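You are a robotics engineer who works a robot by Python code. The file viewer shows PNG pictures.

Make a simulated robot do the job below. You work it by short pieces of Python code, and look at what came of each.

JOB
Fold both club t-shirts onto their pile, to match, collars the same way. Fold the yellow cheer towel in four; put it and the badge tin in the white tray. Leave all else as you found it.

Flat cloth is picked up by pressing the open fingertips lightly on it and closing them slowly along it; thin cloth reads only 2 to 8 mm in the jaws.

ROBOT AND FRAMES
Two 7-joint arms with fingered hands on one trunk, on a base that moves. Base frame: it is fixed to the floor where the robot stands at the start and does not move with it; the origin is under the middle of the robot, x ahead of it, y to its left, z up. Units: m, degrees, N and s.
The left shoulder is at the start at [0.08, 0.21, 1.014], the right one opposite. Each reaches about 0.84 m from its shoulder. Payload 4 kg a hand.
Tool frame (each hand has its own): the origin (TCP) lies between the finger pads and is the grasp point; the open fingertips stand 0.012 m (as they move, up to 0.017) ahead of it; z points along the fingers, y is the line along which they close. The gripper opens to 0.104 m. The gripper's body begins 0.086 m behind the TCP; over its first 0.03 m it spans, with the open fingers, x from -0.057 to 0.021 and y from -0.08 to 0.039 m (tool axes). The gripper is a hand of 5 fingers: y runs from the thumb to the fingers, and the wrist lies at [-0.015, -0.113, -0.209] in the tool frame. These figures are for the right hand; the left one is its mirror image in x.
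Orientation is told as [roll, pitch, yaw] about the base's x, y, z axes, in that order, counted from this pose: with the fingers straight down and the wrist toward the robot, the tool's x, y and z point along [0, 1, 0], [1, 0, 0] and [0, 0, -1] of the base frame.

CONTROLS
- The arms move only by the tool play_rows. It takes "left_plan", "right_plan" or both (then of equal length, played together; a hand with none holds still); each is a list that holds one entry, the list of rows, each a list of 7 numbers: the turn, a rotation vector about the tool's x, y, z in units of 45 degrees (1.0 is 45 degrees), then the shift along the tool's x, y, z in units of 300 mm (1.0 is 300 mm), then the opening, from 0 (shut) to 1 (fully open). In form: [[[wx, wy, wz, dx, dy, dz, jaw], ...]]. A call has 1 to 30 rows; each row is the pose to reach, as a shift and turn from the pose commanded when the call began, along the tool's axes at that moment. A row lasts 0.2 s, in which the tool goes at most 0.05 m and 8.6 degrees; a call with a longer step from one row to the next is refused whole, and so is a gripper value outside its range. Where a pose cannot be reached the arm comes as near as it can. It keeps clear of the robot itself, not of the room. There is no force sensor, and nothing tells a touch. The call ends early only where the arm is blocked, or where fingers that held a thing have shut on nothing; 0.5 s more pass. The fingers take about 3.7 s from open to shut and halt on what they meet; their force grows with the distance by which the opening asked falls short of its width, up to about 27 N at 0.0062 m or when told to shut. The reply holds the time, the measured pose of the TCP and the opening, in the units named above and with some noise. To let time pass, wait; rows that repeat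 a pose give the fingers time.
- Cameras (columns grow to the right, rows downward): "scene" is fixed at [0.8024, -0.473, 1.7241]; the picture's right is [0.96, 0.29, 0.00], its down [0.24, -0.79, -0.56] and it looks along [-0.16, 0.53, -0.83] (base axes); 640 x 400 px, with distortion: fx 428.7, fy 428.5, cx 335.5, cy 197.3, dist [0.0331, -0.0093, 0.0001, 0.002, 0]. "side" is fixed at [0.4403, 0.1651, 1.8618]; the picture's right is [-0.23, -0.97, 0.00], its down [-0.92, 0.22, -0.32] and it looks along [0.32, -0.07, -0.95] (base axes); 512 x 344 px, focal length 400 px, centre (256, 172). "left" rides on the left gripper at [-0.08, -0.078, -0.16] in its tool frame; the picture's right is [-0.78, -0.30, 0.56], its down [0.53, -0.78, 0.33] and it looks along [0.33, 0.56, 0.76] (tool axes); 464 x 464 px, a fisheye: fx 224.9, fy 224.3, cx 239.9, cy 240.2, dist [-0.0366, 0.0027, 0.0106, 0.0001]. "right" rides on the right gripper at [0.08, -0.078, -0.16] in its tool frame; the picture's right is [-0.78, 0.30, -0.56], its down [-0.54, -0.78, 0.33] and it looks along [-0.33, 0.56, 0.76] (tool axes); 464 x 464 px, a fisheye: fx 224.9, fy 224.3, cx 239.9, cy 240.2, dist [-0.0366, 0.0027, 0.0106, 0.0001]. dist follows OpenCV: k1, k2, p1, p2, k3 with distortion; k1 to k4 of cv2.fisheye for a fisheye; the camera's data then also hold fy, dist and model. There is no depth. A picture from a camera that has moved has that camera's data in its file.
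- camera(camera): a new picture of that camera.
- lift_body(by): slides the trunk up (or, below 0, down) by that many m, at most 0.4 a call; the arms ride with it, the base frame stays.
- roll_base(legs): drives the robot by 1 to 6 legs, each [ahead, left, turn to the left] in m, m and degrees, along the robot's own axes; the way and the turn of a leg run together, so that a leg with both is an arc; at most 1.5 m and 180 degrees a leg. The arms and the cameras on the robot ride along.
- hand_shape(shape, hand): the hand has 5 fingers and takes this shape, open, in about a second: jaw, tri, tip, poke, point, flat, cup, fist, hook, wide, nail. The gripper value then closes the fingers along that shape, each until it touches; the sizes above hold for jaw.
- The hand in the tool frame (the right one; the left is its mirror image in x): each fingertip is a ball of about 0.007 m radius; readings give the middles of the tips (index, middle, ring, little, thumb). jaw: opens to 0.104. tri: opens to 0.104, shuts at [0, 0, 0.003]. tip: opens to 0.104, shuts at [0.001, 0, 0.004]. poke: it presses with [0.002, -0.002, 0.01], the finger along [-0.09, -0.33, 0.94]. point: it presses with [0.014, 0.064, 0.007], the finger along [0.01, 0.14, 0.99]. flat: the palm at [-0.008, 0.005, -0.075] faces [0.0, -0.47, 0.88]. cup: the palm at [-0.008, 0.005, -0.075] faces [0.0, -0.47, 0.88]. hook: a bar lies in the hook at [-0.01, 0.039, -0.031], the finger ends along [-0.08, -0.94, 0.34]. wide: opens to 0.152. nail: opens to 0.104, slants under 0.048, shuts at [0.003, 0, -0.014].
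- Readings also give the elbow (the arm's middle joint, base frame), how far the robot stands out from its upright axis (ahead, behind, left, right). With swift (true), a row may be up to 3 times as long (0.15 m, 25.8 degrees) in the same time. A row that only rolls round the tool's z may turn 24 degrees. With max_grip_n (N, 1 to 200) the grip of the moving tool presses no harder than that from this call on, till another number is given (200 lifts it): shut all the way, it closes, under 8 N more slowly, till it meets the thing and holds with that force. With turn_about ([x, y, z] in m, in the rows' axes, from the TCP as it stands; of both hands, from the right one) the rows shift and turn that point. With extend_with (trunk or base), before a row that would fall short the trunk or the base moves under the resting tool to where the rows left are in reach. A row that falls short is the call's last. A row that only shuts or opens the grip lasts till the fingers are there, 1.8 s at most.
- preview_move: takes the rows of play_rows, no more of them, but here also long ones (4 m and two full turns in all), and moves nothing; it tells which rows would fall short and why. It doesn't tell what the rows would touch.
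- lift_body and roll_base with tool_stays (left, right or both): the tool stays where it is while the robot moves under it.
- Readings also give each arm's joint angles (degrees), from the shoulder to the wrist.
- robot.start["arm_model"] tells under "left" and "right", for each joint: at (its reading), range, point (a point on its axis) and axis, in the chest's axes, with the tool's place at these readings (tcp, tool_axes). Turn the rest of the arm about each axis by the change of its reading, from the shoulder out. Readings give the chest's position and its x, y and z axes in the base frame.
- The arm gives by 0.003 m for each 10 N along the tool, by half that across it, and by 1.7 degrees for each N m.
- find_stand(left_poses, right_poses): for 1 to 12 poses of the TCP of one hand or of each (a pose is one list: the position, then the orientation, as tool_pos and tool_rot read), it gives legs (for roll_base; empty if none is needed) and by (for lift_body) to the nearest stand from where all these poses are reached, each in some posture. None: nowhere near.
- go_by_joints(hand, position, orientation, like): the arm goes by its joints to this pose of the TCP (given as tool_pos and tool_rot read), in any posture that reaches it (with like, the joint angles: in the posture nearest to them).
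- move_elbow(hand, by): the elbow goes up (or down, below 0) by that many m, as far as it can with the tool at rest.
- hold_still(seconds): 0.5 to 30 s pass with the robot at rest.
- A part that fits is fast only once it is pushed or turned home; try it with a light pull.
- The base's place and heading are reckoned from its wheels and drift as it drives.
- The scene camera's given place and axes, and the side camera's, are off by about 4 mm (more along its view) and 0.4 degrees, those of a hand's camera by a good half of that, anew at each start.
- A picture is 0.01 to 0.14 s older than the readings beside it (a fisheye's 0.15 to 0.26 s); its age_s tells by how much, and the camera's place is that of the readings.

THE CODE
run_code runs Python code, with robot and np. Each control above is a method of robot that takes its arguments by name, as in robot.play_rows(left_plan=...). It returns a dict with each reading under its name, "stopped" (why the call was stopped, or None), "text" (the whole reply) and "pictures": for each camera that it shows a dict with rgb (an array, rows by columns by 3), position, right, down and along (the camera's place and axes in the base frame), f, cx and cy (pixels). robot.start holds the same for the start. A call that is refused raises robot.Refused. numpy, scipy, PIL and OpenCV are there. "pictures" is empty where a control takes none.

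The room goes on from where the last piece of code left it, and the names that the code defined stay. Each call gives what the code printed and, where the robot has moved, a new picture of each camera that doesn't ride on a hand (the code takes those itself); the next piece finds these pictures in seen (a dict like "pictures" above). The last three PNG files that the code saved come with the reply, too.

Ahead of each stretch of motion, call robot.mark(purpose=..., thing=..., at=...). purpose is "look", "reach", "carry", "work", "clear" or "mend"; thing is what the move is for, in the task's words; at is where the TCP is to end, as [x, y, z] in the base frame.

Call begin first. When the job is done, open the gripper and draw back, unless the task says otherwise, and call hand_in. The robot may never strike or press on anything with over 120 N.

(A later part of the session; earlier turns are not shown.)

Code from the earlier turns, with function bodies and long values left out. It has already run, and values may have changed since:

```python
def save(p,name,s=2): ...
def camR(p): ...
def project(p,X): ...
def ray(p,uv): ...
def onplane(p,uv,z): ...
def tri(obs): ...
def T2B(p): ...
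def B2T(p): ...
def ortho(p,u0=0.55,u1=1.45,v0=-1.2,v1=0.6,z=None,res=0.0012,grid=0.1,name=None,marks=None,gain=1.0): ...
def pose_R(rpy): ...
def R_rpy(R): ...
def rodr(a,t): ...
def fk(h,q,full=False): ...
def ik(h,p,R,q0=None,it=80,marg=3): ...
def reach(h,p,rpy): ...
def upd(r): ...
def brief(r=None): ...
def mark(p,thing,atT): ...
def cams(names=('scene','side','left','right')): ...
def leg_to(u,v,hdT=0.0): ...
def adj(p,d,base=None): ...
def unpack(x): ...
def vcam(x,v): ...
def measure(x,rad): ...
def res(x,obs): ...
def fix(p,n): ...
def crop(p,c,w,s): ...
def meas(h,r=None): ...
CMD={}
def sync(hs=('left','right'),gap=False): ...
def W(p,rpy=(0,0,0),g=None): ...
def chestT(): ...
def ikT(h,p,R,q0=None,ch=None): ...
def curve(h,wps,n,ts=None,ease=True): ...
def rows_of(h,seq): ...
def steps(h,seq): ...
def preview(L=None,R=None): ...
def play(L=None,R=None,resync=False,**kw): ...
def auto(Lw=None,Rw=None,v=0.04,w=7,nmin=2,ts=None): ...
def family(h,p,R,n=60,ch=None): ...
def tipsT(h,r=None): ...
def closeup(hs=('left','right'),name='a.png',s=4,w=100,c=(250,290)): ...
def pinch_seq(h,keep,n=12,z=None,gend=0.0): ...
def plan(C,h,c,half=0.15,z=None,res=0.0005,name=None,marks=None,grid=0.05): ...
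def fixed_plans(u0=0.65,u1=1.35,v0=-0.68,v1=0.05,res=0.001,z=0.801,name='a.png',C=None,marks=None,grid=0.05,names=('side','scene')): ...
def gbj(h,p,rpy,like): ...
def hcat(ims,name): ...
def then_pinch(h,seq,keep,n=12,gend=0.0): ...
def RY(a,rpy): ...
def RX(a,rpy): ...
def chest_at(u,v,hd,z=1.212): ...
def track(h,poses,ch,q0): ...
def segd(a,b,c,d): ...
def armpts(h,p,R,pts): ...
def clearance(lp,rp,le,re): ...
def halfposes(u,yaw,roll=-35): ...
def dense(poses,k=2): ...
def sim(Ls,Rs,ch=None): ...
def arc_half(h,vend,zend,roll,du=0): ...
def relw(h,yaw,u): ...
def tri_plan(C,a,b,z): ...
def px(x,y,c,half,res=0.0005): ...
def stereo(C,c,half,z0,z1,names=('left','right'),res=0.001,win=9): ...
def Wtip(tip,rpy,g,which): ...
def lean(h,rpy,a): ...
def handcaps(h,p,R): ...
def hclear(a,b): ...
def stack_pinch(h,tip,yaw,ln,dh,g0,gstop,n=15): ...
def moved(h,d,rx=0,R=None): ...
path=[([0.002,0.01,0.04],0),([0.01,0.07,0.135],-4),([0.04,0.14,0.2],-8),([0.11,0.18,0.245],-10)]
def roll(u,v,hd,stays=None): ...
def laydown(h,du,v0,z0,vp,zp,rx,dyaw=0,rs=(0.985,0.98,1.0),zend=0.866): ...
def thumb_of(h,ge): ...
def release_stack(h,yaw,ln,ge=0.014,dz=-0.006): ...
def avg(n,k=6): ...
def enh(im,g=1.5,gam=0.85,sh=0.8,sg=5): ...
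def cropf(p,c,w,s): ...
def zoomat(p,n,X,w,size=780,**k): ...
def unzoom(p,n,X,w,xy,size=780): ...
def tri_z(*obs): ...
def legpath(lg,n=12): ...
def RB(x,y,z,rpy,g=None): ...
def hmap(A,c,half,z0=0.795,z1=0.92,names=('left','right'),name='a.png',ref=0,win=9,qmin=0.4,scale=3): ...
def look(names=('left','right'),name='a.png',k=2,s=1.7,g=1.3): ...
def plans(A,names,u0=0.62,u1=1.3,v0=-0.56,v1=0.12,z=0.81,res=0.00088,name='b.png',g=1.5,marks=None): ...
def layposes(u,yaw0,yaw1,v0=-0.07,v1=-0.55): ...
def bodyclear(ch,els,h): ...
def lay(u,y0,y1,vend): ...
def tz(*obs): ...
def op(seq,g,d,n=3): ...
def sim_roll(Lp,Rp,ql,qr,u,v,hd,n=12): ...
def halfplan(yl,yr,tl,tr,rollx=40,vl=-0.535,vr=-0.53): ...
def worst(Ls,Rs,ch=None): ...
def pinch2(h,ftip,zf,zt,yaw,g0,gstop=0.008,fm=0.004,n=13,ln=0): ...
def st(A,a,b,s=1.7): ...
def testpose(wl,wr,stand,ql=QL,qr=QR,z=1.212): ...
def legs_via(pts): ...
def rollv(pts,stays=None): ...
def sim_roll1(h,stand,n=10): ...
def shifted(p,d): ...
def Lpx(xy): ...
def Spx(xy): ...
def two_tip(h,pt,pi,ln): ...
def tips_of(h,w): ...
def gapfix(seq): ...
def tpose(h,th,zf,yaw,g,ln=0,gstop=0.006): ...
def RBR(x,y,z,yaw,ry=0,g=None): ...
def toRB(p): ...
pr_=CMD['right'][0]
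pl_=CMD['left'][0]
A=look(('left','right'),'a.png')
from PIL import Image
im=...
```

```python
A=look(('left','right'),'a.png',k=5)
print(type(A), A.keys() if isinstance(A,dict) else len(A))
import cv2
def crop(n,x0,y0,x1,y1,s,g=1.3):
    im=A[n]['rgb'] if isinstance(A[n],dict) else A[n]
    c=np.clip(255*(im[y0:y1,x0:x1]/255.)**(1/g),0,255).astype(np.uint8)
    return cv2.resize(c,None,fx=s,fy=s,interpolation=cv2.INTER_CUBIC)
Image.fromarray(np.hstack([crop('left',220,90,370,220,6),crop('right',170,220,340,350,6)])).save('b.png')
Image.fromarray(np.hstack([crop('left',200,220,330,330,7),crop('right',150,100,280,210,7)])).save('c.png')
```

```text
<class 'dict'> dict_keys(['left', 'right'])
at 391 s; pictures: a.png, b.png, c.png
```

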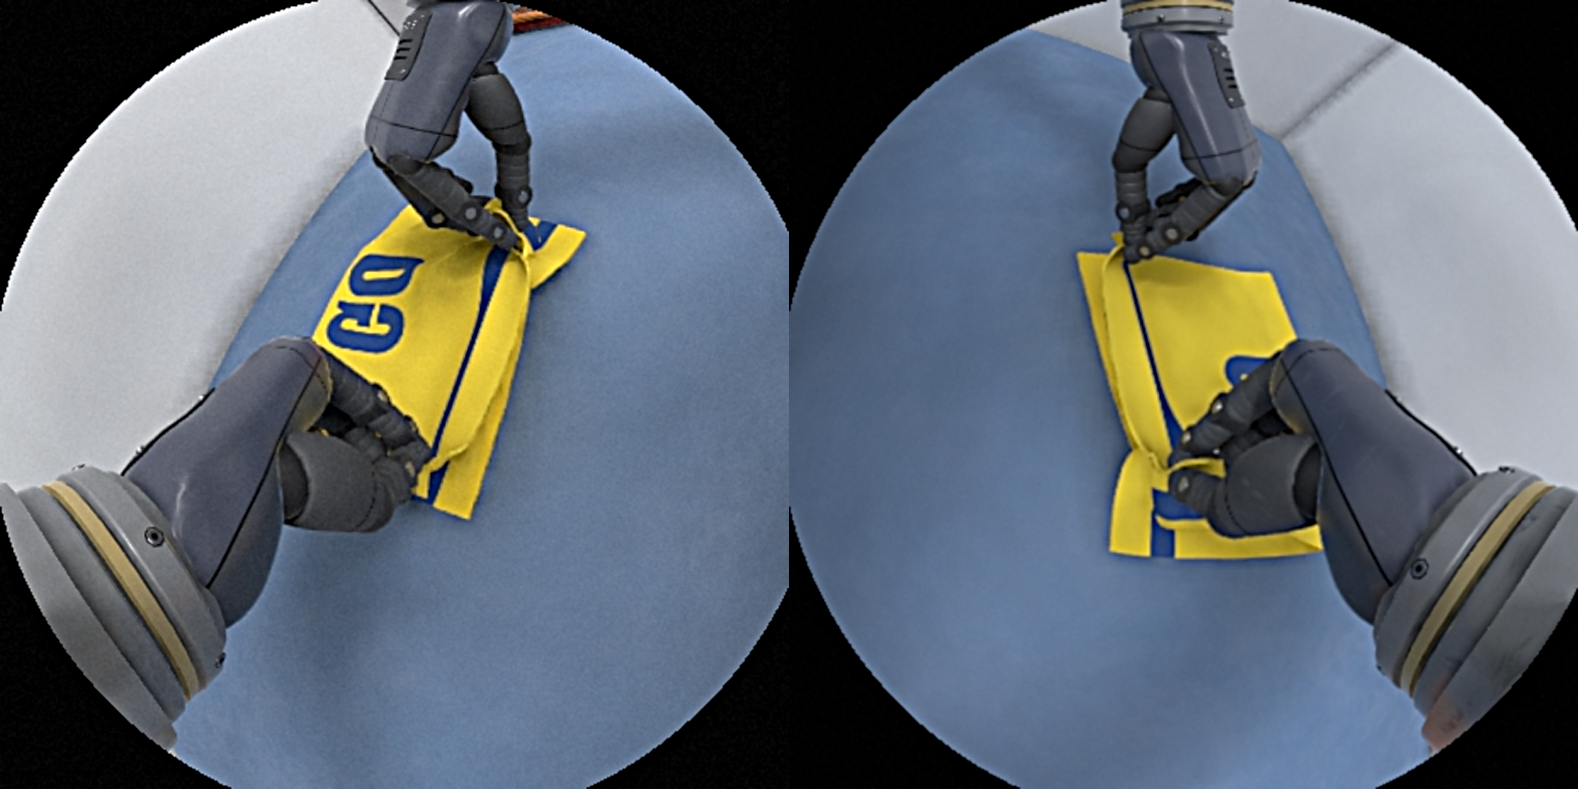

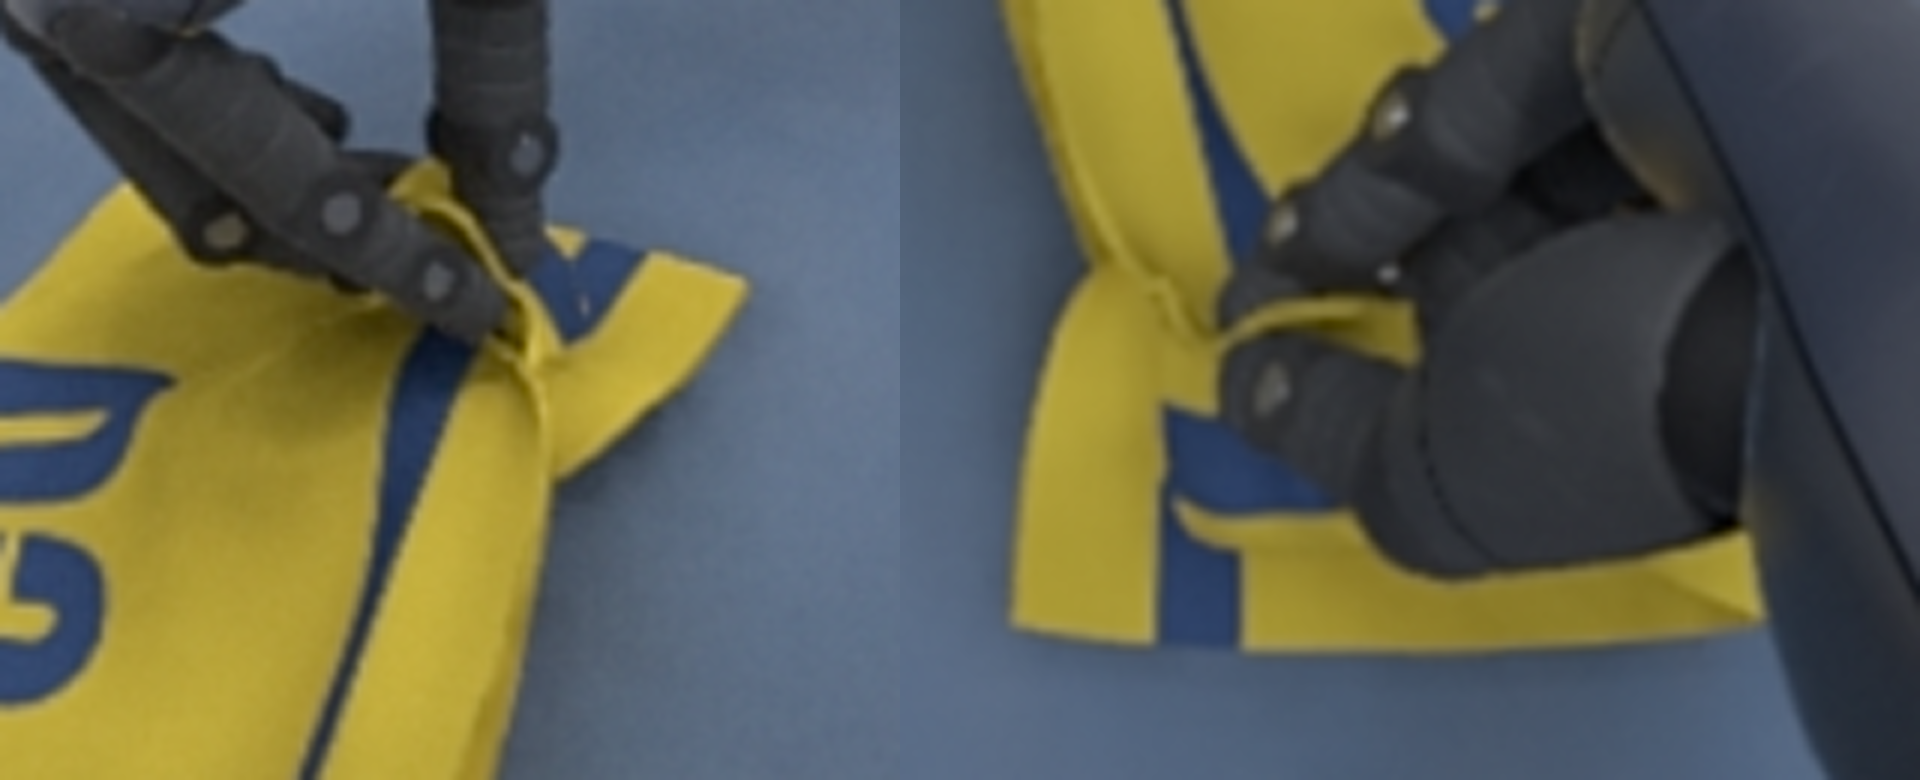

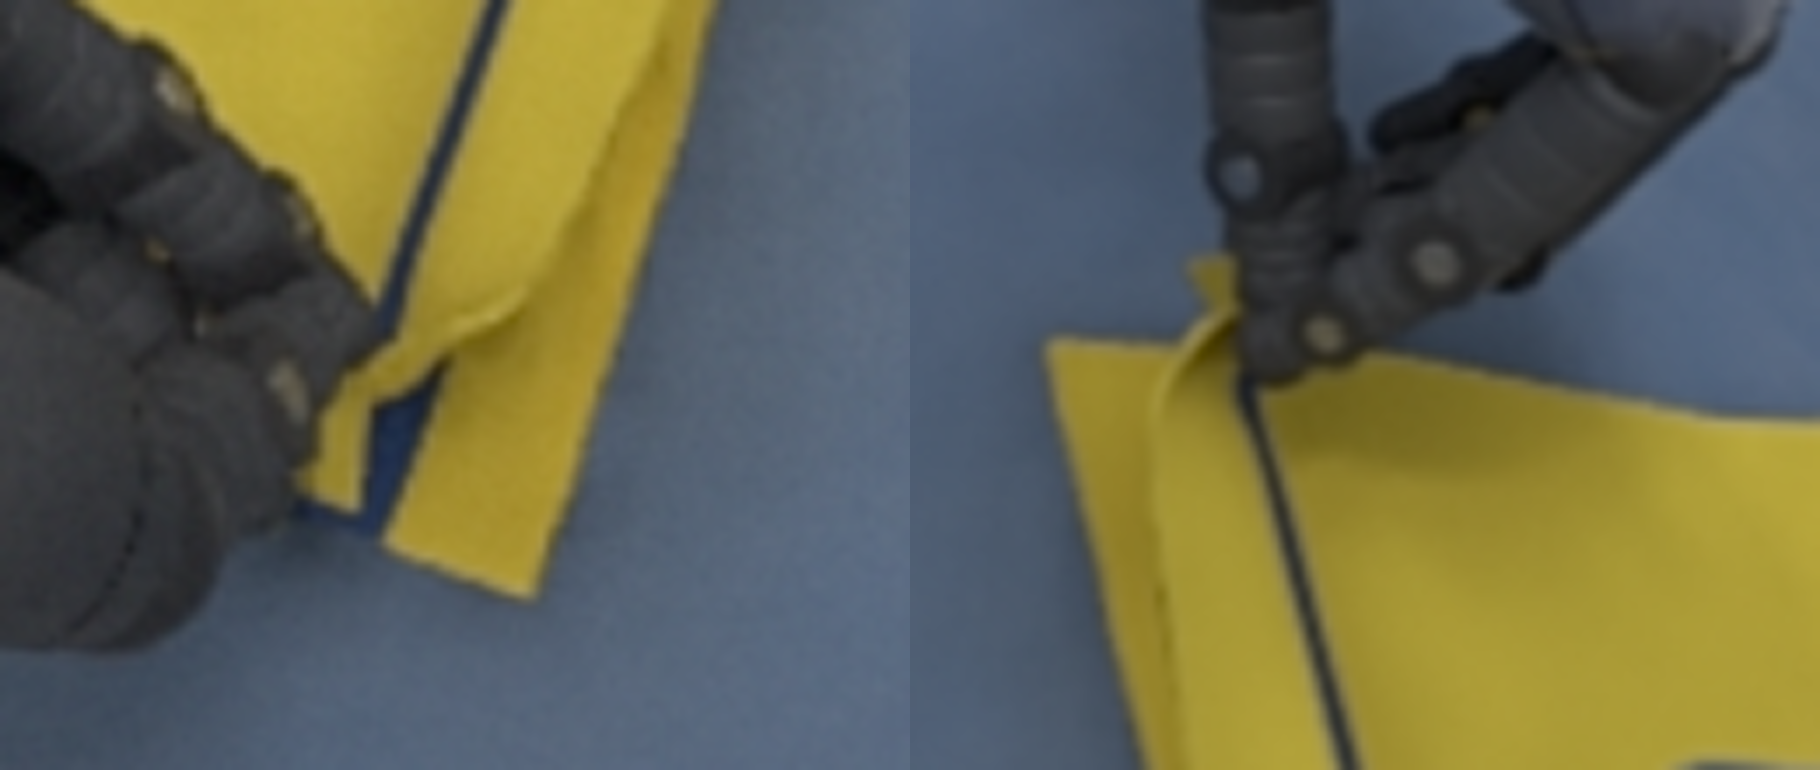

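```python
mark('work','yellow cheer towel',(0.947,-0.040,0.815))
Lw=[W((0.947,-0.040,0.8145),(0,0,-30),0.0)]
Rw=[W((0.986,-0.188,0.821),(0,0,64),0.0)]
Ls,Rs=auto(Lw,Rw,v=0.008,nmin=4)
print(len(Ls), preview(Ls,Rs))
play(Ls,Rs); brief()
print(tipsT('left')[[0,1,4]].round(4)); print(tipsT('right')[[0,1,4]].round(4))
A=look(('left','right'),'a.png',k=5)
Image.fromarray(np.hstack([crop('left',220,90,370,220,6),crop('right',170,220,340,350,6)])).save('b.png')
Image.fromarray(np.hstack([crop('left',200,220,330,330,7),crop('right',150,100,280,210,7)])).save('c.png')
```

```text
5 every row is in reach
left fingertips at the last pose, as now bent (base frame): [[0.902, 0.318, 0.809], [0.888, 0.336, 0.816], [0.894, 0.354, 0.815], [0.897, 0.367, 0.827], [0.898, 0.323, 0.818]]
right fingertips at the last pose, as now bent (base frame): [[0.976, 0.212, 0.816], [0.995, 0.206, 0.818], [1.01, 0.202, 0.821], [1.026, 0.204, 0.833], [0.98, 0.201, 0.819]]
left T [ 0.9473 -0.04    0.8163] rpyT [  0.   -0.1 -30.1] gap 0.0 q [46.9, 52.3, -97.2, 93.8, 45.2, -50.0, 10.8] elb [0.63 0.23 1.03]
right T [ 0.9859 -0.188   0.8218] rpyT [ 0.2 -0.1 64. ] gap 0.0 q [40.1, 28.8, -61.7, 90.1, 43.0, -70.2, -28.2] elb [ 0.72 -0.48  0.94]
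base T [ 0.489 -0.208] 12.2 chest z 1.2126 clock 392.3 stopped None
[[ 0.9549 -0.0508  0.8114]
 [ 0.9493 -0.0295  0.8172]
 [ 0.9525 -0.046   0.8199]]
[[ 0.9828 -0.1788  0.8167]
 [ 0.9979 -0.1916  0.8188]
 [ 0.9822 -0.1907  0.8202]]
at 392 s; pictures: scene, side, a.png, b.png, c.png
```

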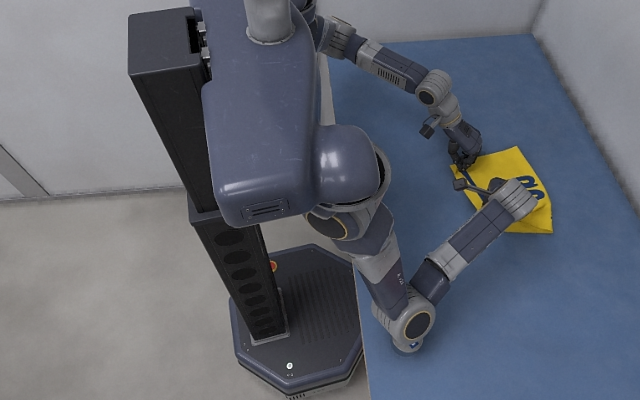

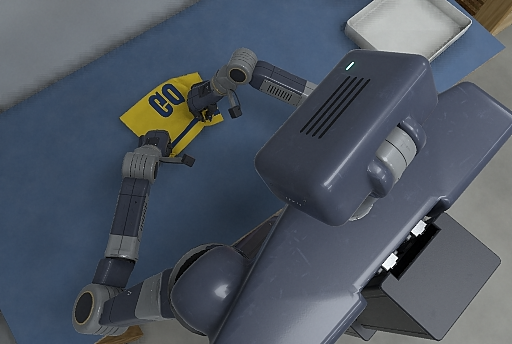

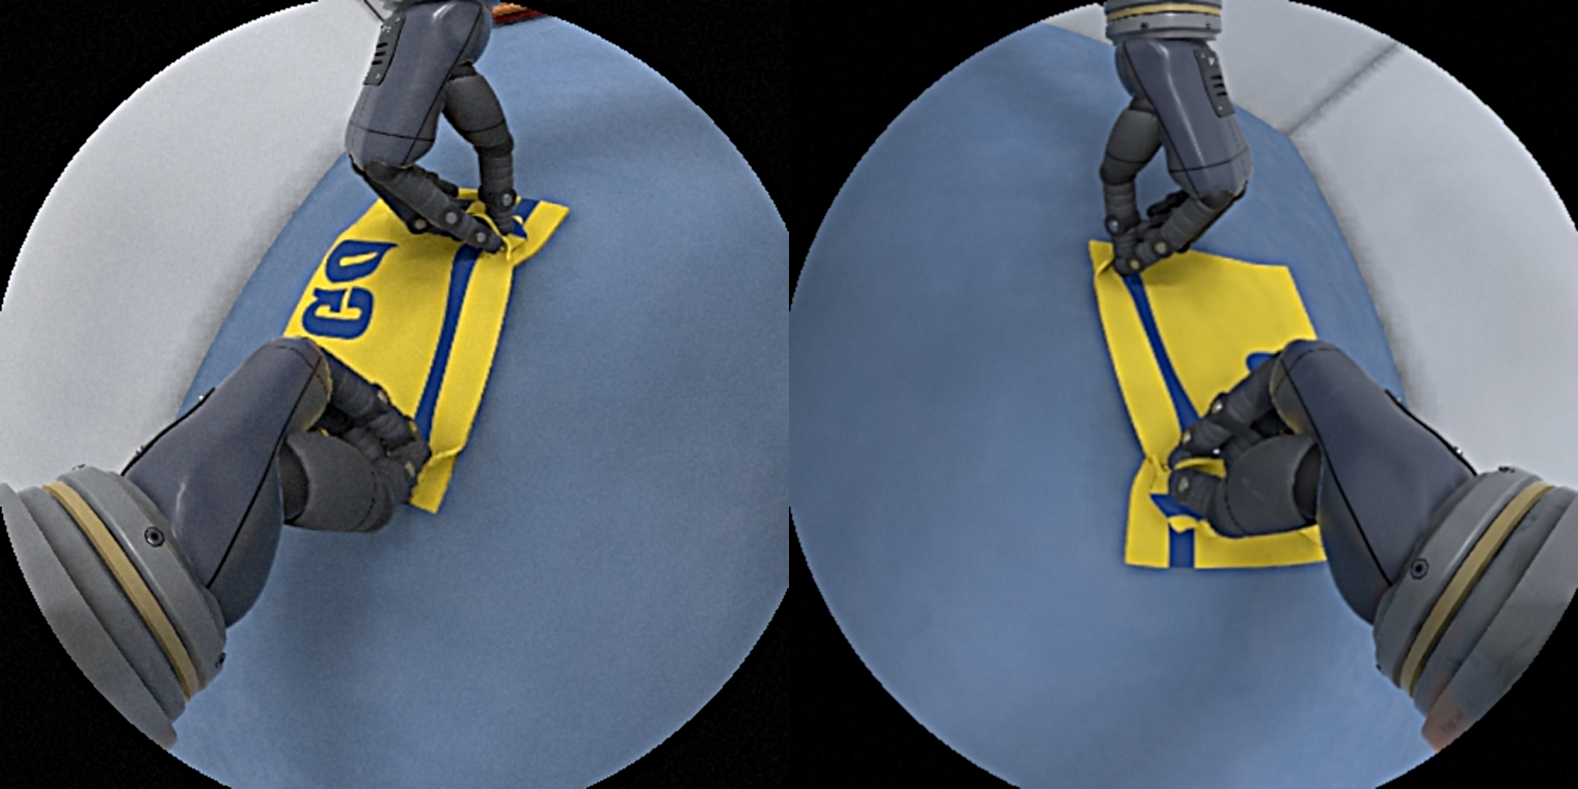

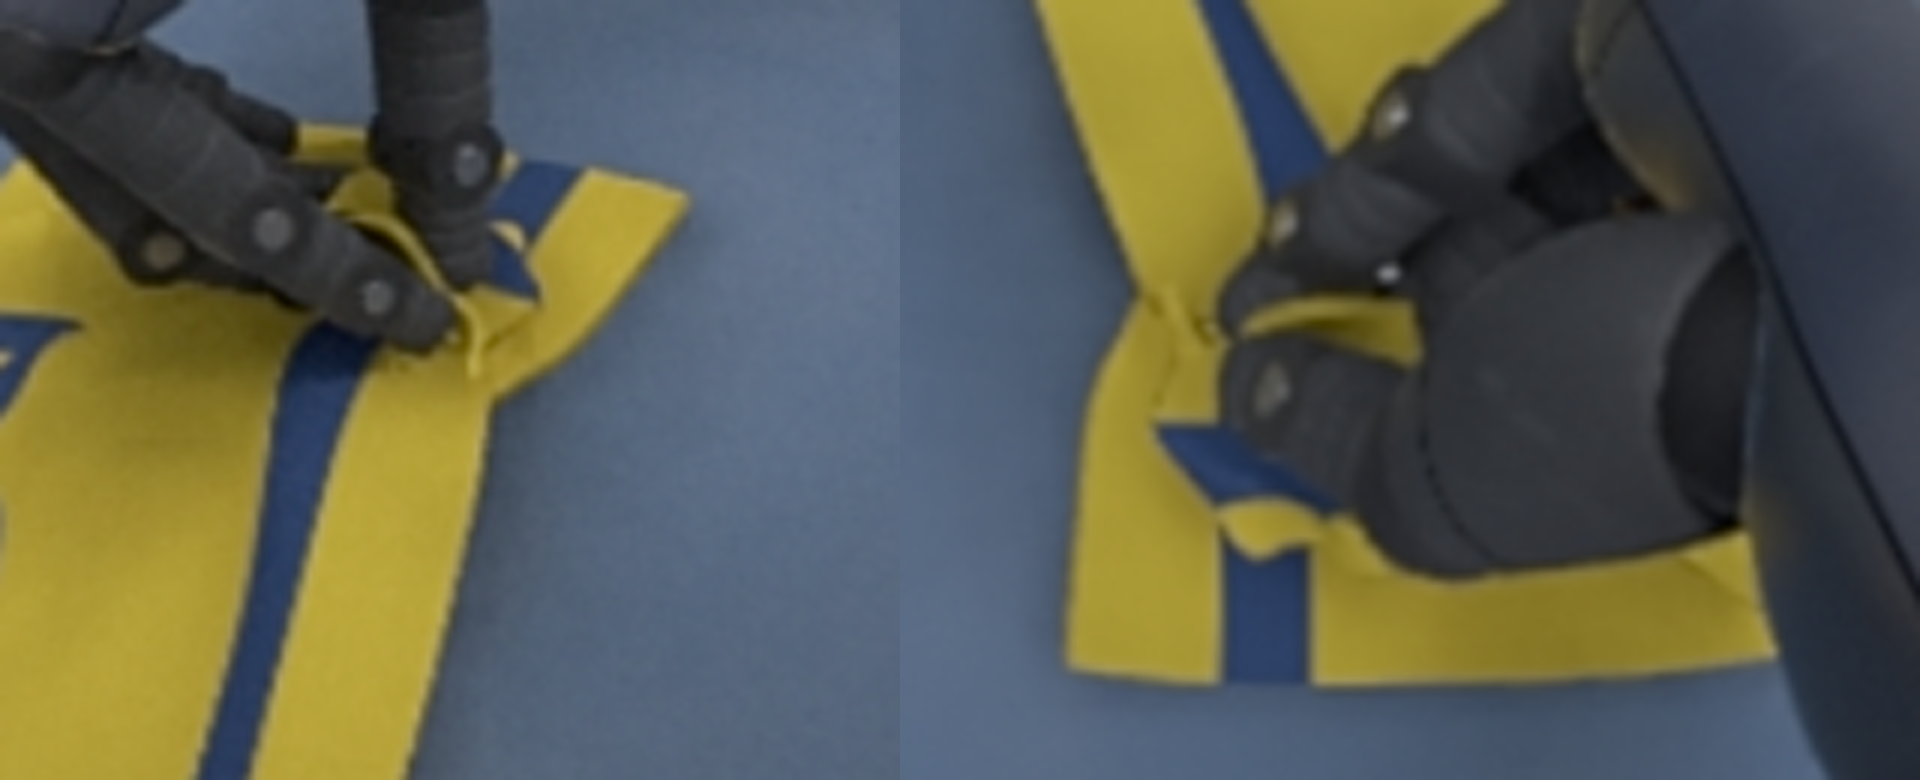

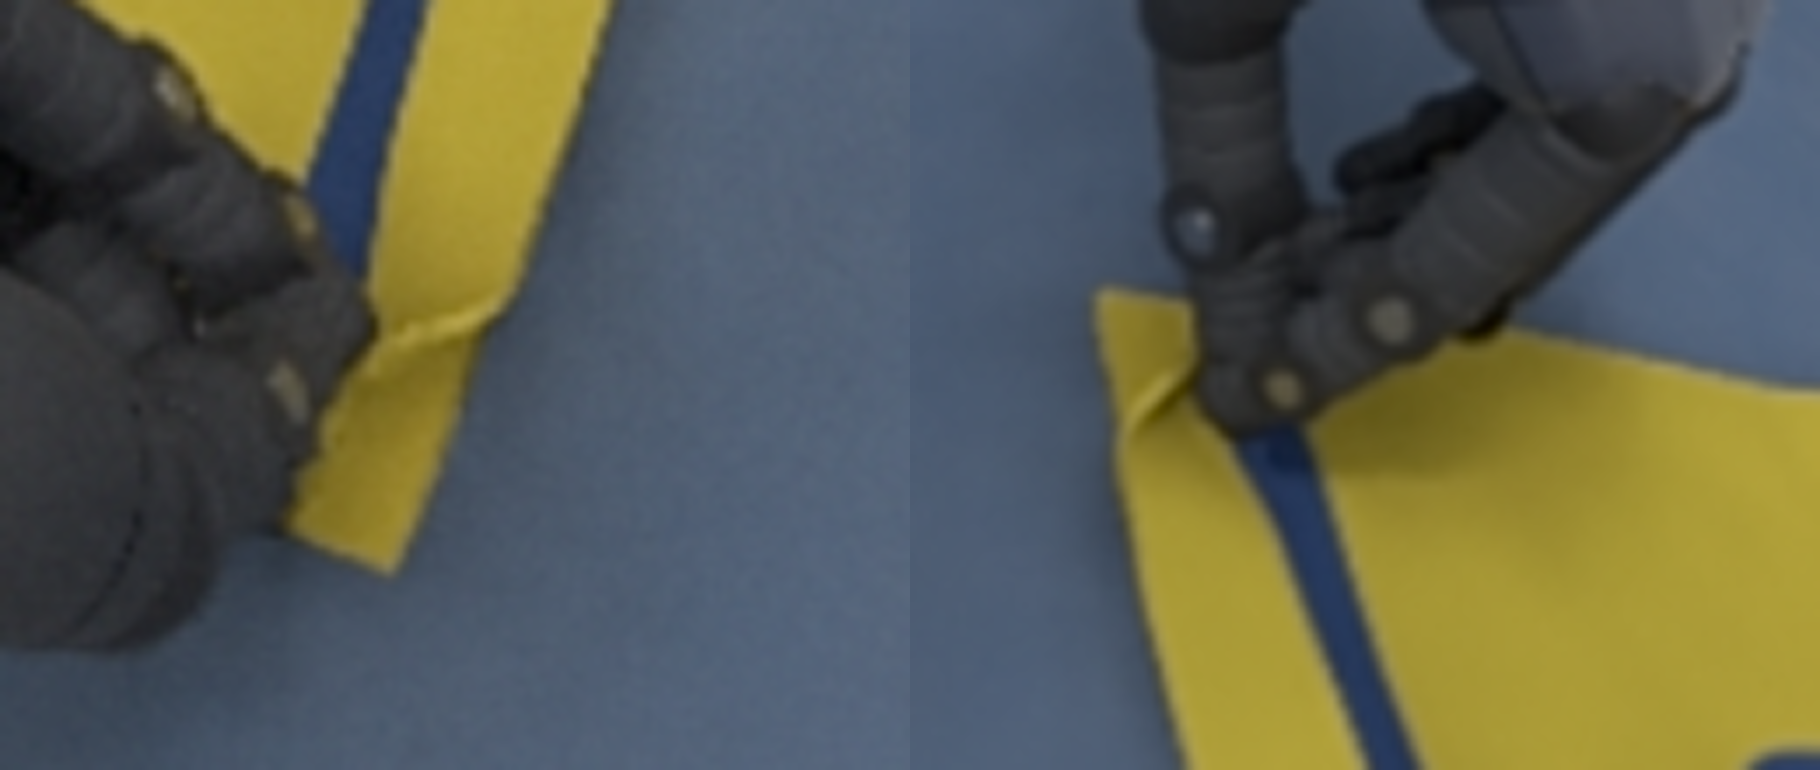

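```python
def S(a,b): 
    return st(A,(a[0]*1.7,a[1]*1.7),(b[0]*1.7+789,b[1]*1.7))
cl=lambda x,y:(220+x/6,90+y/6); cr=lambda x,y:(170+(x-900)/6,220+y/6)
print('stripe/hem edge',S(cl(540,300),cr(1155,428)))
print('stripe/body edge',S(cl(522,250),cr(1220,510)))
print('body bump',S(cl(512,222),cr(1260,555)))
print('C3',S(cl(690,197),cr(1066,665)))
print('bottom stripe near',S(cl(588,168),cr(1222,683)))
print('pleat',S(cl(495,398),cr(1140,295)))
print('hem bump',S(cl(475,375),cr(1160,290)))
print('bottom bulge',S(cl(575,350),cr(1095,375)))
```

```text
stripe/hem edge (array([ 0.968, -0.195,  0.812]), array([0.1, 0.1]))
stripe/body edge (array([ 0.979, -0.207,  0.811]), array([0., 0.]))
body bump (array([ 0.985, -0.214,  0.81 ]), array([0.2, 0.3]))
C3 (array([ 0.953, -0.229,  0.809]), array([0.1, 0.2]))
bottom stripe near (array([ 0.978, -0.233,  0.808]), array([0.3, 0.3]))
pleat (array([ 0.968, -0.174,  0.809]), array([0.1, 0.1]))
hem bump (array([ 0.969, -0.175,  0.814]), array([0.5, 0.6]))
bottom bulge (array([ 0.959, -0.187,  0.81 ]), array([0.7, 0.9]))
at 392 s; pictures: none, as the robot has not moved
```

```python
h='right'
th0=tipsT('right')[4]
path=[((0.9825,-0.192,0.8185),0.8185,0.013),((0.983,-0.194,0.815),0.8195,0.018),((0.9835,-0.196,0.8115),0.820,0.023),((0.984,-0.197,0.8095),0.821,0.028),
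      ((0.985,-0.203,0.809),0.822,0.033),((0.987,-0.212,0.809),0.823,0.038),((0.989,-0.222,0.8087),0.824,0.043),((0.992,-0.233,0.8085),0.825,0.048),((0.996,-0.244,0.8085),0.825,0.052)]
Rs=[tpose(h,np.array(p),zf,64,g) for p,zf,g in path]
for w in Rs:
    print(np.round(w[0],4), w[2], np.round(tips_of(h,w),4).tolist())
print(preview(None,Rs))
r=sim(None,Rs) if False else None
try:
    out=sim([CMD['left']]*len(Rs),Rs); print(out)
except Exception as e: print('ERR',e)
```

```text
Traceback (most recent call last):
  File "code173", line 2, in <module>
    th0=tipsT('right')[4]
        ~~~~~^^^^^^^^^
  File "code13", line 11, in tipsT
    p,R=meas(h,r);return p+np.array((r or S['r'])[h+'_fingertips'])@R.T
        ~~~~^^^^^
  File "code11", line 6, in meas
    r=r or S['r'];return B2T(r[h+'_tool_pos']),RT.T@pose_R(r[h+'_tool_rot'])
           ~^^^^^
TypeError: 'function' object is not subscriptable
at 392 s; pictures: none, as the robot has not moved
```

```python
stx=S
import types,dis
for n,f in list(globals().items()):
    if isinstance(f,types.FunctionType) and 'S' in f.__code__.co_names:
        ins=list(dis.get_instructions(f))
        ks=set()
        for i,x in enumerate(ins):
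            if x.argval=='S' and x.opname.startswith('LOAD_GLOBAL'): ks.add((ins[i+1].opname,str(ins[i+1].argval)))
        print(n,ks)
r=robot.camera(camera='side'); print([k for k in r.keys()])
```

```text
upd {('LOAD_CONST', 'r')}
brief {('LOAD_CONST', 'r')}
leg_to {('LOAD_CONST', 'r')}
meas {('LOAD_CONST', 'r')}
sync {('LOAD_CONST', 'r')}
chestT {('LOAD_CONST', 'r')}
ikT {('LOAD_CONST', 'r')}
tipsT {('LOAD_CONST', 'r')}
sim {('LOAD_CONST', 'r')}
legpath {('LOAD_CONST', 'r')}
RB {('LOAD_CONST', 'r')}
worst {('LOAD_CONST', 'r')}
legs_via {('LOAD_CONST', 'r')}
sim_roll1 {('LOAD_CONST', 'r')}
RBR {('LOAD_CONST', 'r')}
toRB {('LOAD_CONST', 'r')}
['stopped', 'text', 'taken', 'pictures']
at 392 s; pictures: none, as the robot has not moved
```

```python
S={}
S['r']=robot.hold_still(seconds=0.5)
brief()
h='right'
path=[((0.9825,-0.192,0.8185),0.8185,0.013),((0.983,-0.194,0.815),0.8195,0.018),((0.9835,-0.196,0.8115),0.820,0.023),((0.984,-0.197,0.8095),0.821,0.028),
      ((0.985,-0.203,0.809),0.822,0.033),((0.987,-0.212,0.809),0.823,0.038),((0.989,-0.222,0.8087),0.824,0.043),((0.992,-0.233,0.8085),0.825,0.048),((0.996,-0.244,0.8085),0.825,0.052)]
Rs=[tpose(h,np.array(p),zf,64,g) for p,zf,g in path]
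for w in Rs:
    print(np.round(w[0],4), w[2], np.round(np.degrees(np.arcsin(w[1][2,1])),1), np.round(tips_of(h,w),4).tolist())
print(preview(None,Rs))
try:
    out=sim([CMD['left']]*len(Rs),Rs); print(out)
except Exception as e: print('ERR',e)
```

```text
left T [ 0.9473 -0.04    0.8163] rpyT [  0.   -0.1 -30.1] gap 0.0 q [46.9, 52.3, -97.2, 93.8, 45.3, -50.0, 10.8] elb [0.63 0.23 1.03]
right T [ 0.9858 -0.188   0.8218] rpyT [ 0.2 -0.1 64. ] gap 0.0 q [40.1, 28.8, -61.7, 90.1, 43.1, -70.2, -28.2] elb [ 0.72 -0.48  0.94]
base T [ 0.489 -0.208] 12.2 chest z 1.2125 clock 392.8 stopped None
[ 0.9888 -0.1791  0.822 ] 0.013 2.0 [[0.9898, -0.1633, 0.8185], [1.0051, -0.1707, 0.8185], [1.0208, -0.1774, 0.8225], [0.9825, -0.192, 0.8185]]
[ 0.9901 -0.1794  0.8207] 0.018 9.3 [[0.9924, -0.1611, 0.8195], [1.0077, -0.1685, 0.8195], [1.0231, -0.1757, 0.8236], [0.983, -0.194, 0.815]]
[ 0.9915 -0.1797  0.8192] 0.023 14.1 [[0.9948, -0.1592, 0.82], [1.0101, -0.1666, 0.82], [1.0254, -0.1741, 0.8242], [0.9835, -0.196, 0.8115]]
[ 0.9929 -0.1788  0.8186] 0.028 16.5 [[0.9972, -0.1562, 0.821], [1.0125, -0.1636, 0.821], [1.0277, -0.1713, 0.8252], [0.984, -0.197, 0.8095]]
[ 0.9949 -0.1827  0.8189] 0.033 16.6 [[1.0003, -0.1579, 0.822], [1.0156, -0.1654, 0.822], [1.0308, -0.173, 0.8262], [0.985, -0.203, 0.809]]
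[ 0.998  -0.1894  0.8194] 0.038 16.1 [[1.0045, -0.1625, 0.823], [1.0197, -0.1699, 0.823], [1.035, -0.1775, 0.8272], [0.987, -0.212, 0.809]]
[ 1.0011 -0.1973  0.8197] 0.043 16.0 [[1.0086, -0.1682, 0.824], [1.0239, -0.1756, 0.824], [1.0391, -0.1832, 0.8282], [0.989, -0.222, 0.8087]]
[ 1.0051 -0.2061  0.8201] 0.048 15.9 [[1.0137, -0.1748, 0.825], [1.029, -0.1822, 0.825], [1.0442, -0.1898, 0.8292], [0.992, -0.233, 0.8085]]
[ 1.0101 -0.2152  0.8201] 0.052 14.9 [[1.0195, -0.1821, 0.825], [1.0348, -0.1895, 0.825], [1.0501, -0.197, 0.8292], [0.996, -0.244, 0.8085]]
every row is in reach
right fingertips at the last pose, as now bent (base frame): [[1.009, 0.197, 0.817], [1.027, 0.191, 0.818], [1.043, 0.186, 0.82], [1.058, 0.185, 0.833], [1.013, 0.186, 0.817]]
left err 0.0000 margin 50 lowest elbow [0.63 0.23 1.03] end q [ 46.  52. -97.  93.  45. -50.  11.] elb [0.63 0.23 1.03]
right err 0.0003 margin 47 lowest elbow [ 0.67 -0.46  0.92] end q [ 52.  22. -59.  87.  57. -62. -51.] elb [ 0.68 -0.47  0.93]
clear 0.081
None
at 393 s; pictures: scene, side
```

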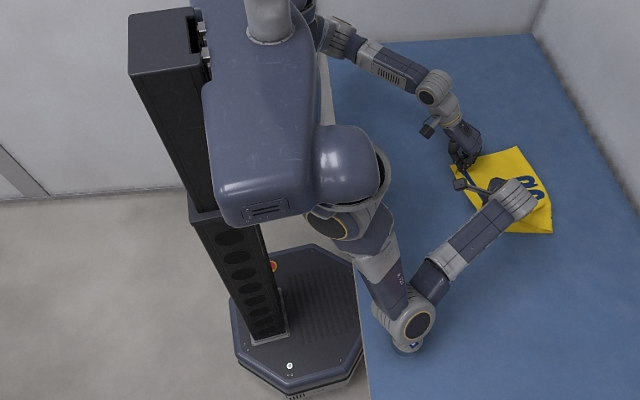

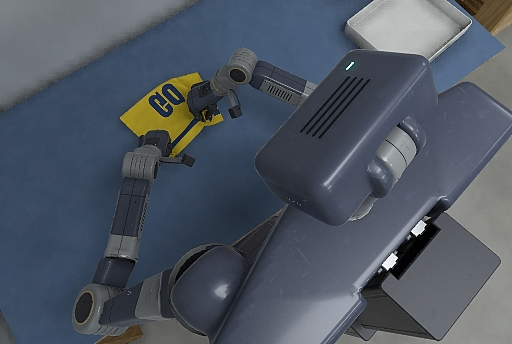

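```python
mark('work','yellow cheer towel',Rs[-1][0])
w0=(0.5*(CMD['right'][0]+Rs[0][0]),CMD['right'][1],0.013)
Rs2=[w0]+Rs
play(None,Rs2); brief()
print(tipsT('left')[[0,1,4]].round(4)); print(tipsT('right')[[0,1,4]].round(4))
A=look(('left','right'),'a.png',k=5)
Image.fromarray(np.hstack([crop('left',200,70,350,200,6),crop('right',170,220,340,350,6)])).save('b.png')
fixed_plans(0.8,1.3,-0.4,0.15,0.0007,0.805,'c.png')
```

```text
left T [ 0.9463 -0.04    0.8164] rpyT [ -0.   -0.2 -30.1] gap 0.0 q [46.9, 52.3, -97.2, 93.9, 45.2, -50.0, 10.8] elb [0.63 0.23 1.03]
right T [ 1.0092 -0.214   0.825 ] rpyT [  0.  -15.3  63.8] gap 0.0551 q [52.9, 21.6, -59.7, 88.5, 57.0, -62.1, -50.4] elb [ 0.68 -0.48  0.93]
base T [ 0.489 -0.208] 12.2 chest z 1.2123 clock 395.2 stopped None
[[ 0.954  -0.0508  0.8115]
 [ 0.9484 -0.0295  0.8173]
 [ 0.9515 -0.0459  0.82  ]]
[[ 1.0186 -0.1824  0.8303]
 [ 1.0334 -0.189   0.8305]
 [ 0.9932 -0.2459  0.8122]]
at 395 s; pictures: scene, side, a.png, b.png, c.png
```

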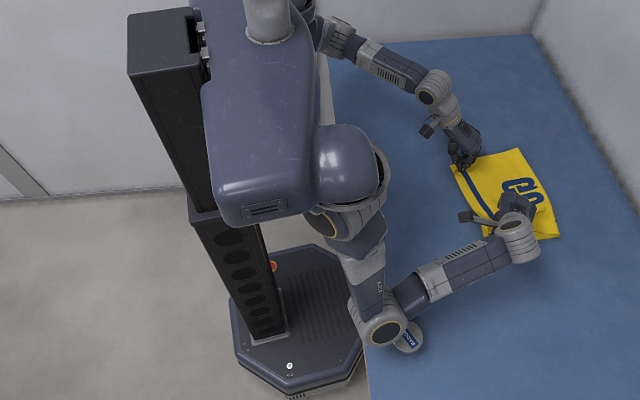

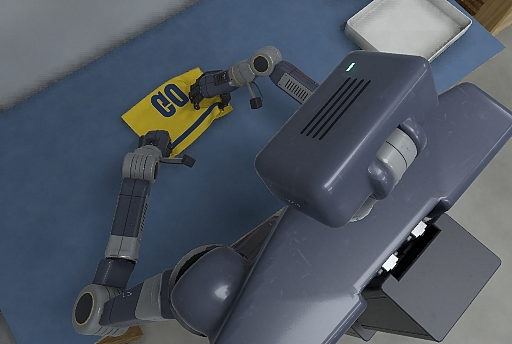

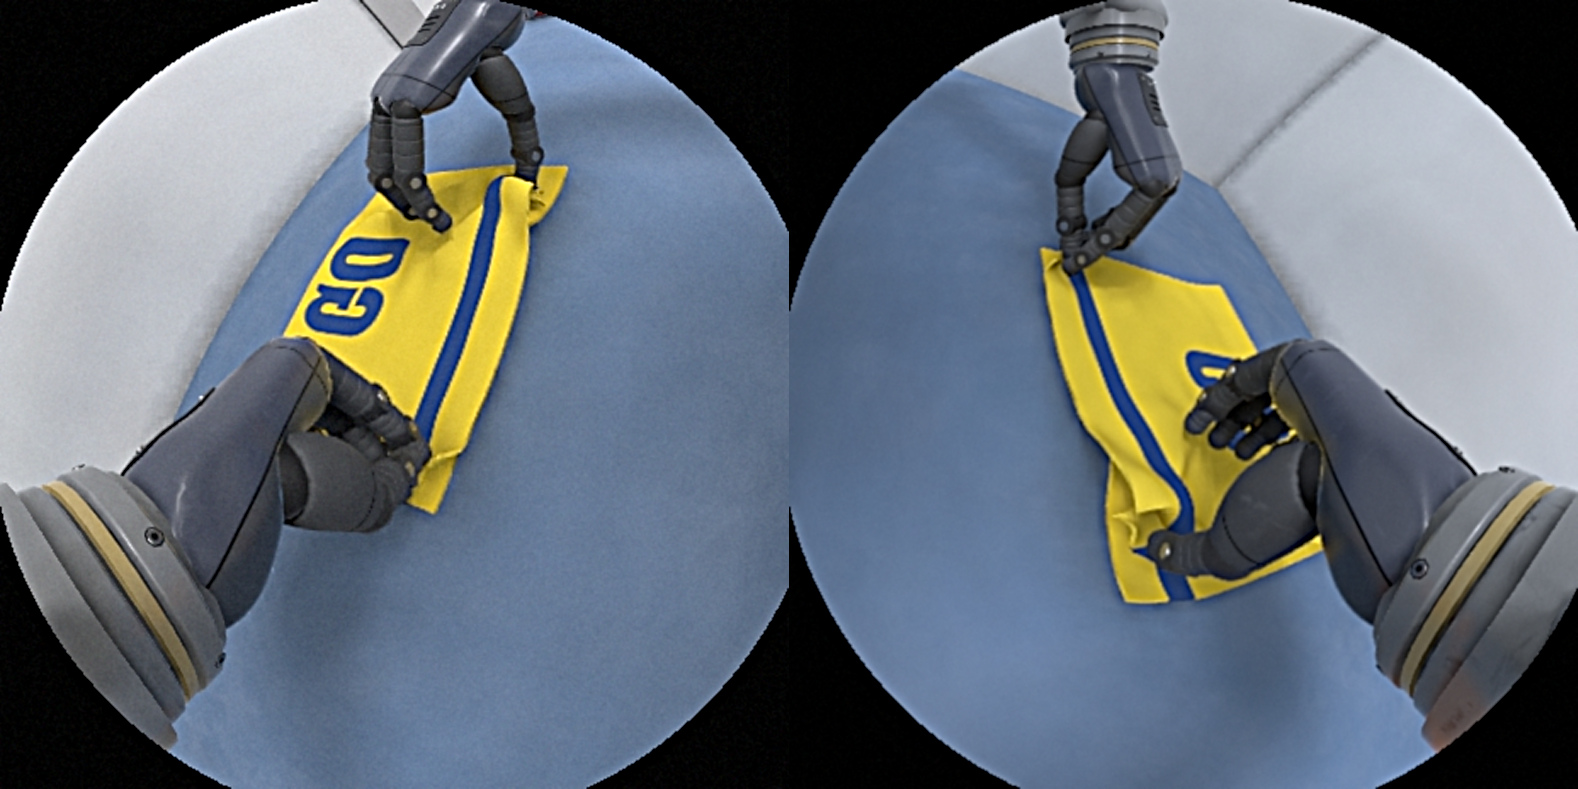

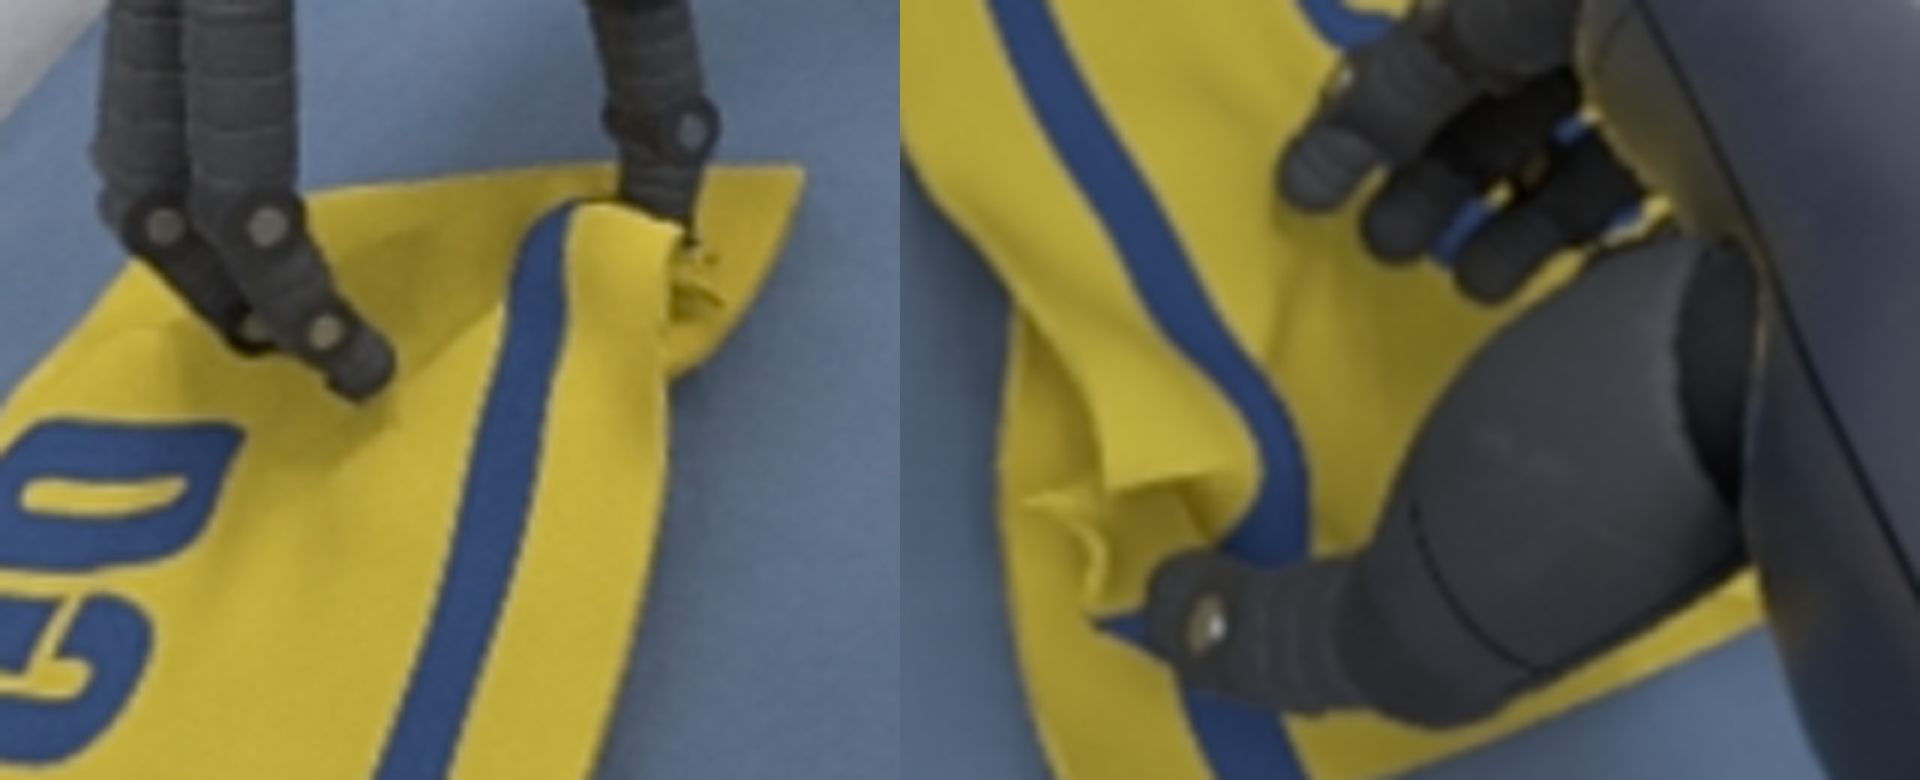

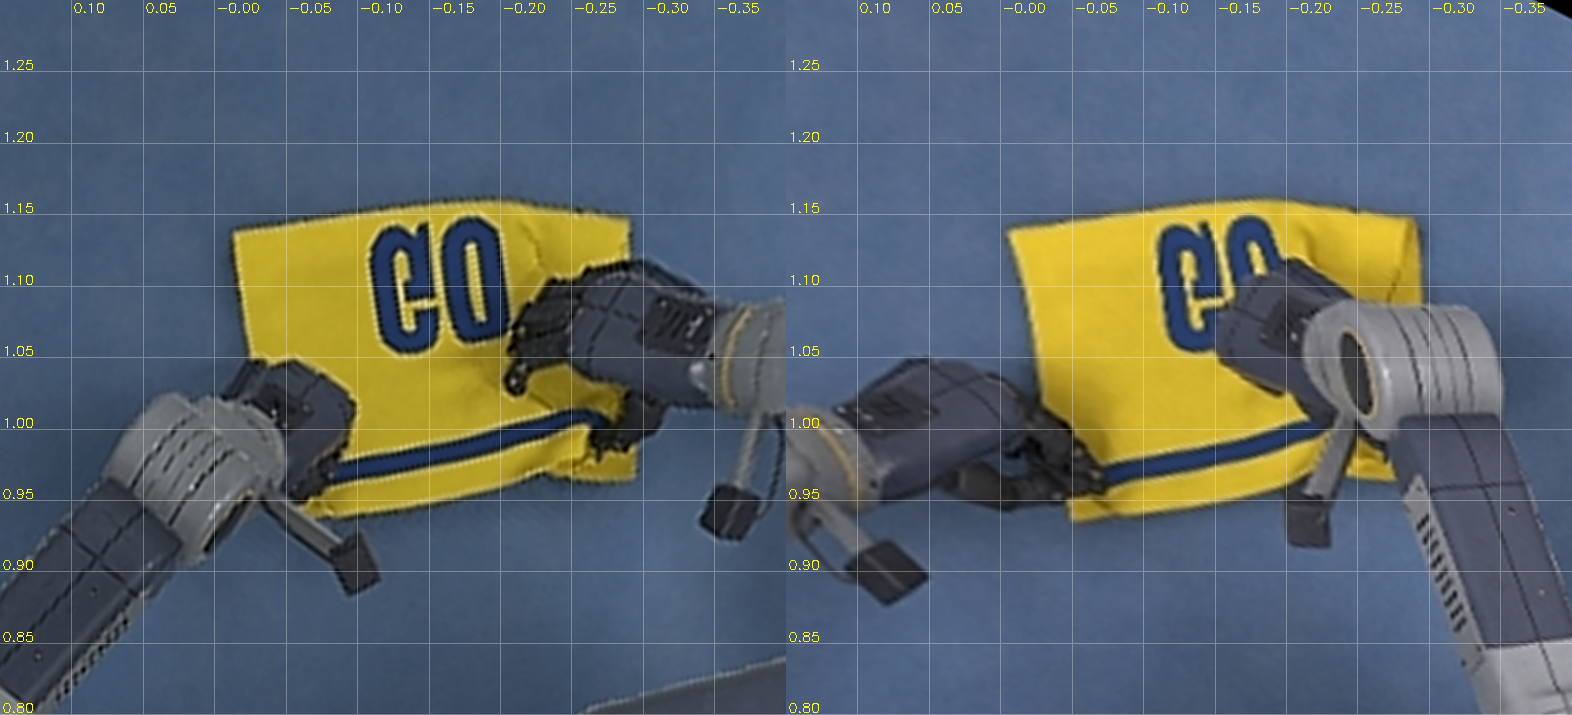

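```python
path=[((0.999,-0.252,0.8092),0.826,0.056),((1.003,-0.260,0.8095),0.8265,0.056),((1.007,-0.268,0.8095),0.8265,0.056),((1.011,-0.275,0.8095),0.8265,0.056)]
Rs=[tpose(h,np.array(p),zf,64,g) for p,zf,g in path]
sim([CMD['left']]*len(Rs),Rs)
mark('work','yellow cheer towel',Rs[-1][0])
play(None,Rs); brief()
print(tipsT('left')[[0,1,4]].round(4)); print(tipsT('right')[[0,1,4]].round(4))
A=look(('left','right'),'a.png',k=5)
Image.fromarray(np.hstack([crop('left',200,70,350,200,6),crop('right',170,230,340,360,6)])).save('b.png')
fixed_plans(0.8,1.3,-0.4,0.15,0.0007,0.805,'c.png')
```

```text
left err 0.0001 margin 50 lowest elbow [0.63 0.23 1.03] end q [ 46.  52. -97.  93.  45. -50.  11.] elb [0.63 0.23 1.03]
right err 0.0002 margin 51 lowest elbow [ 0.68 -0.48  0.93] end q [ 54.  25. -58.  84.  62. -64. -55.] elb [ 0.69 -0.49  0.94]
clear 0.133
left T [ 0.9463 -0.0413  0.8164] rpyT [ -0.1  -0.2 -30.2] gap 0.0 q [46.9, 52.3, -97.2, 93.9, 45.3, -50.0, 10.8] elb [0.63 0.23 1.03]
right T [ 1.0248 -0.2429  0.824 ] rpyT [  0.2 -14.5  63.7] gap 0.0556 q [53.7, 24.8, -57.6, 85.3, 60.6, -64.3, -53.4] elb [ 0.69 -0.49  0.94]
base T [ 0.489 -0.208] 12.2 chest z 1.2122 clock 396.7 stopped None
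[[ 0.9539 -0.0521  0.8116]
 [ 0.9484 -0.0308  0.8173]
 [ 0.9515 -0.0472  0.82  ]]
[[ 1.0346 -0.2078  0.8292]
 [ 1.0504 -0.2164  0.829 ]
 [ 1.009  -0.2726  0.8128]]
at 397 s; pictures: scene, side, a.png, b.png, c.png
```

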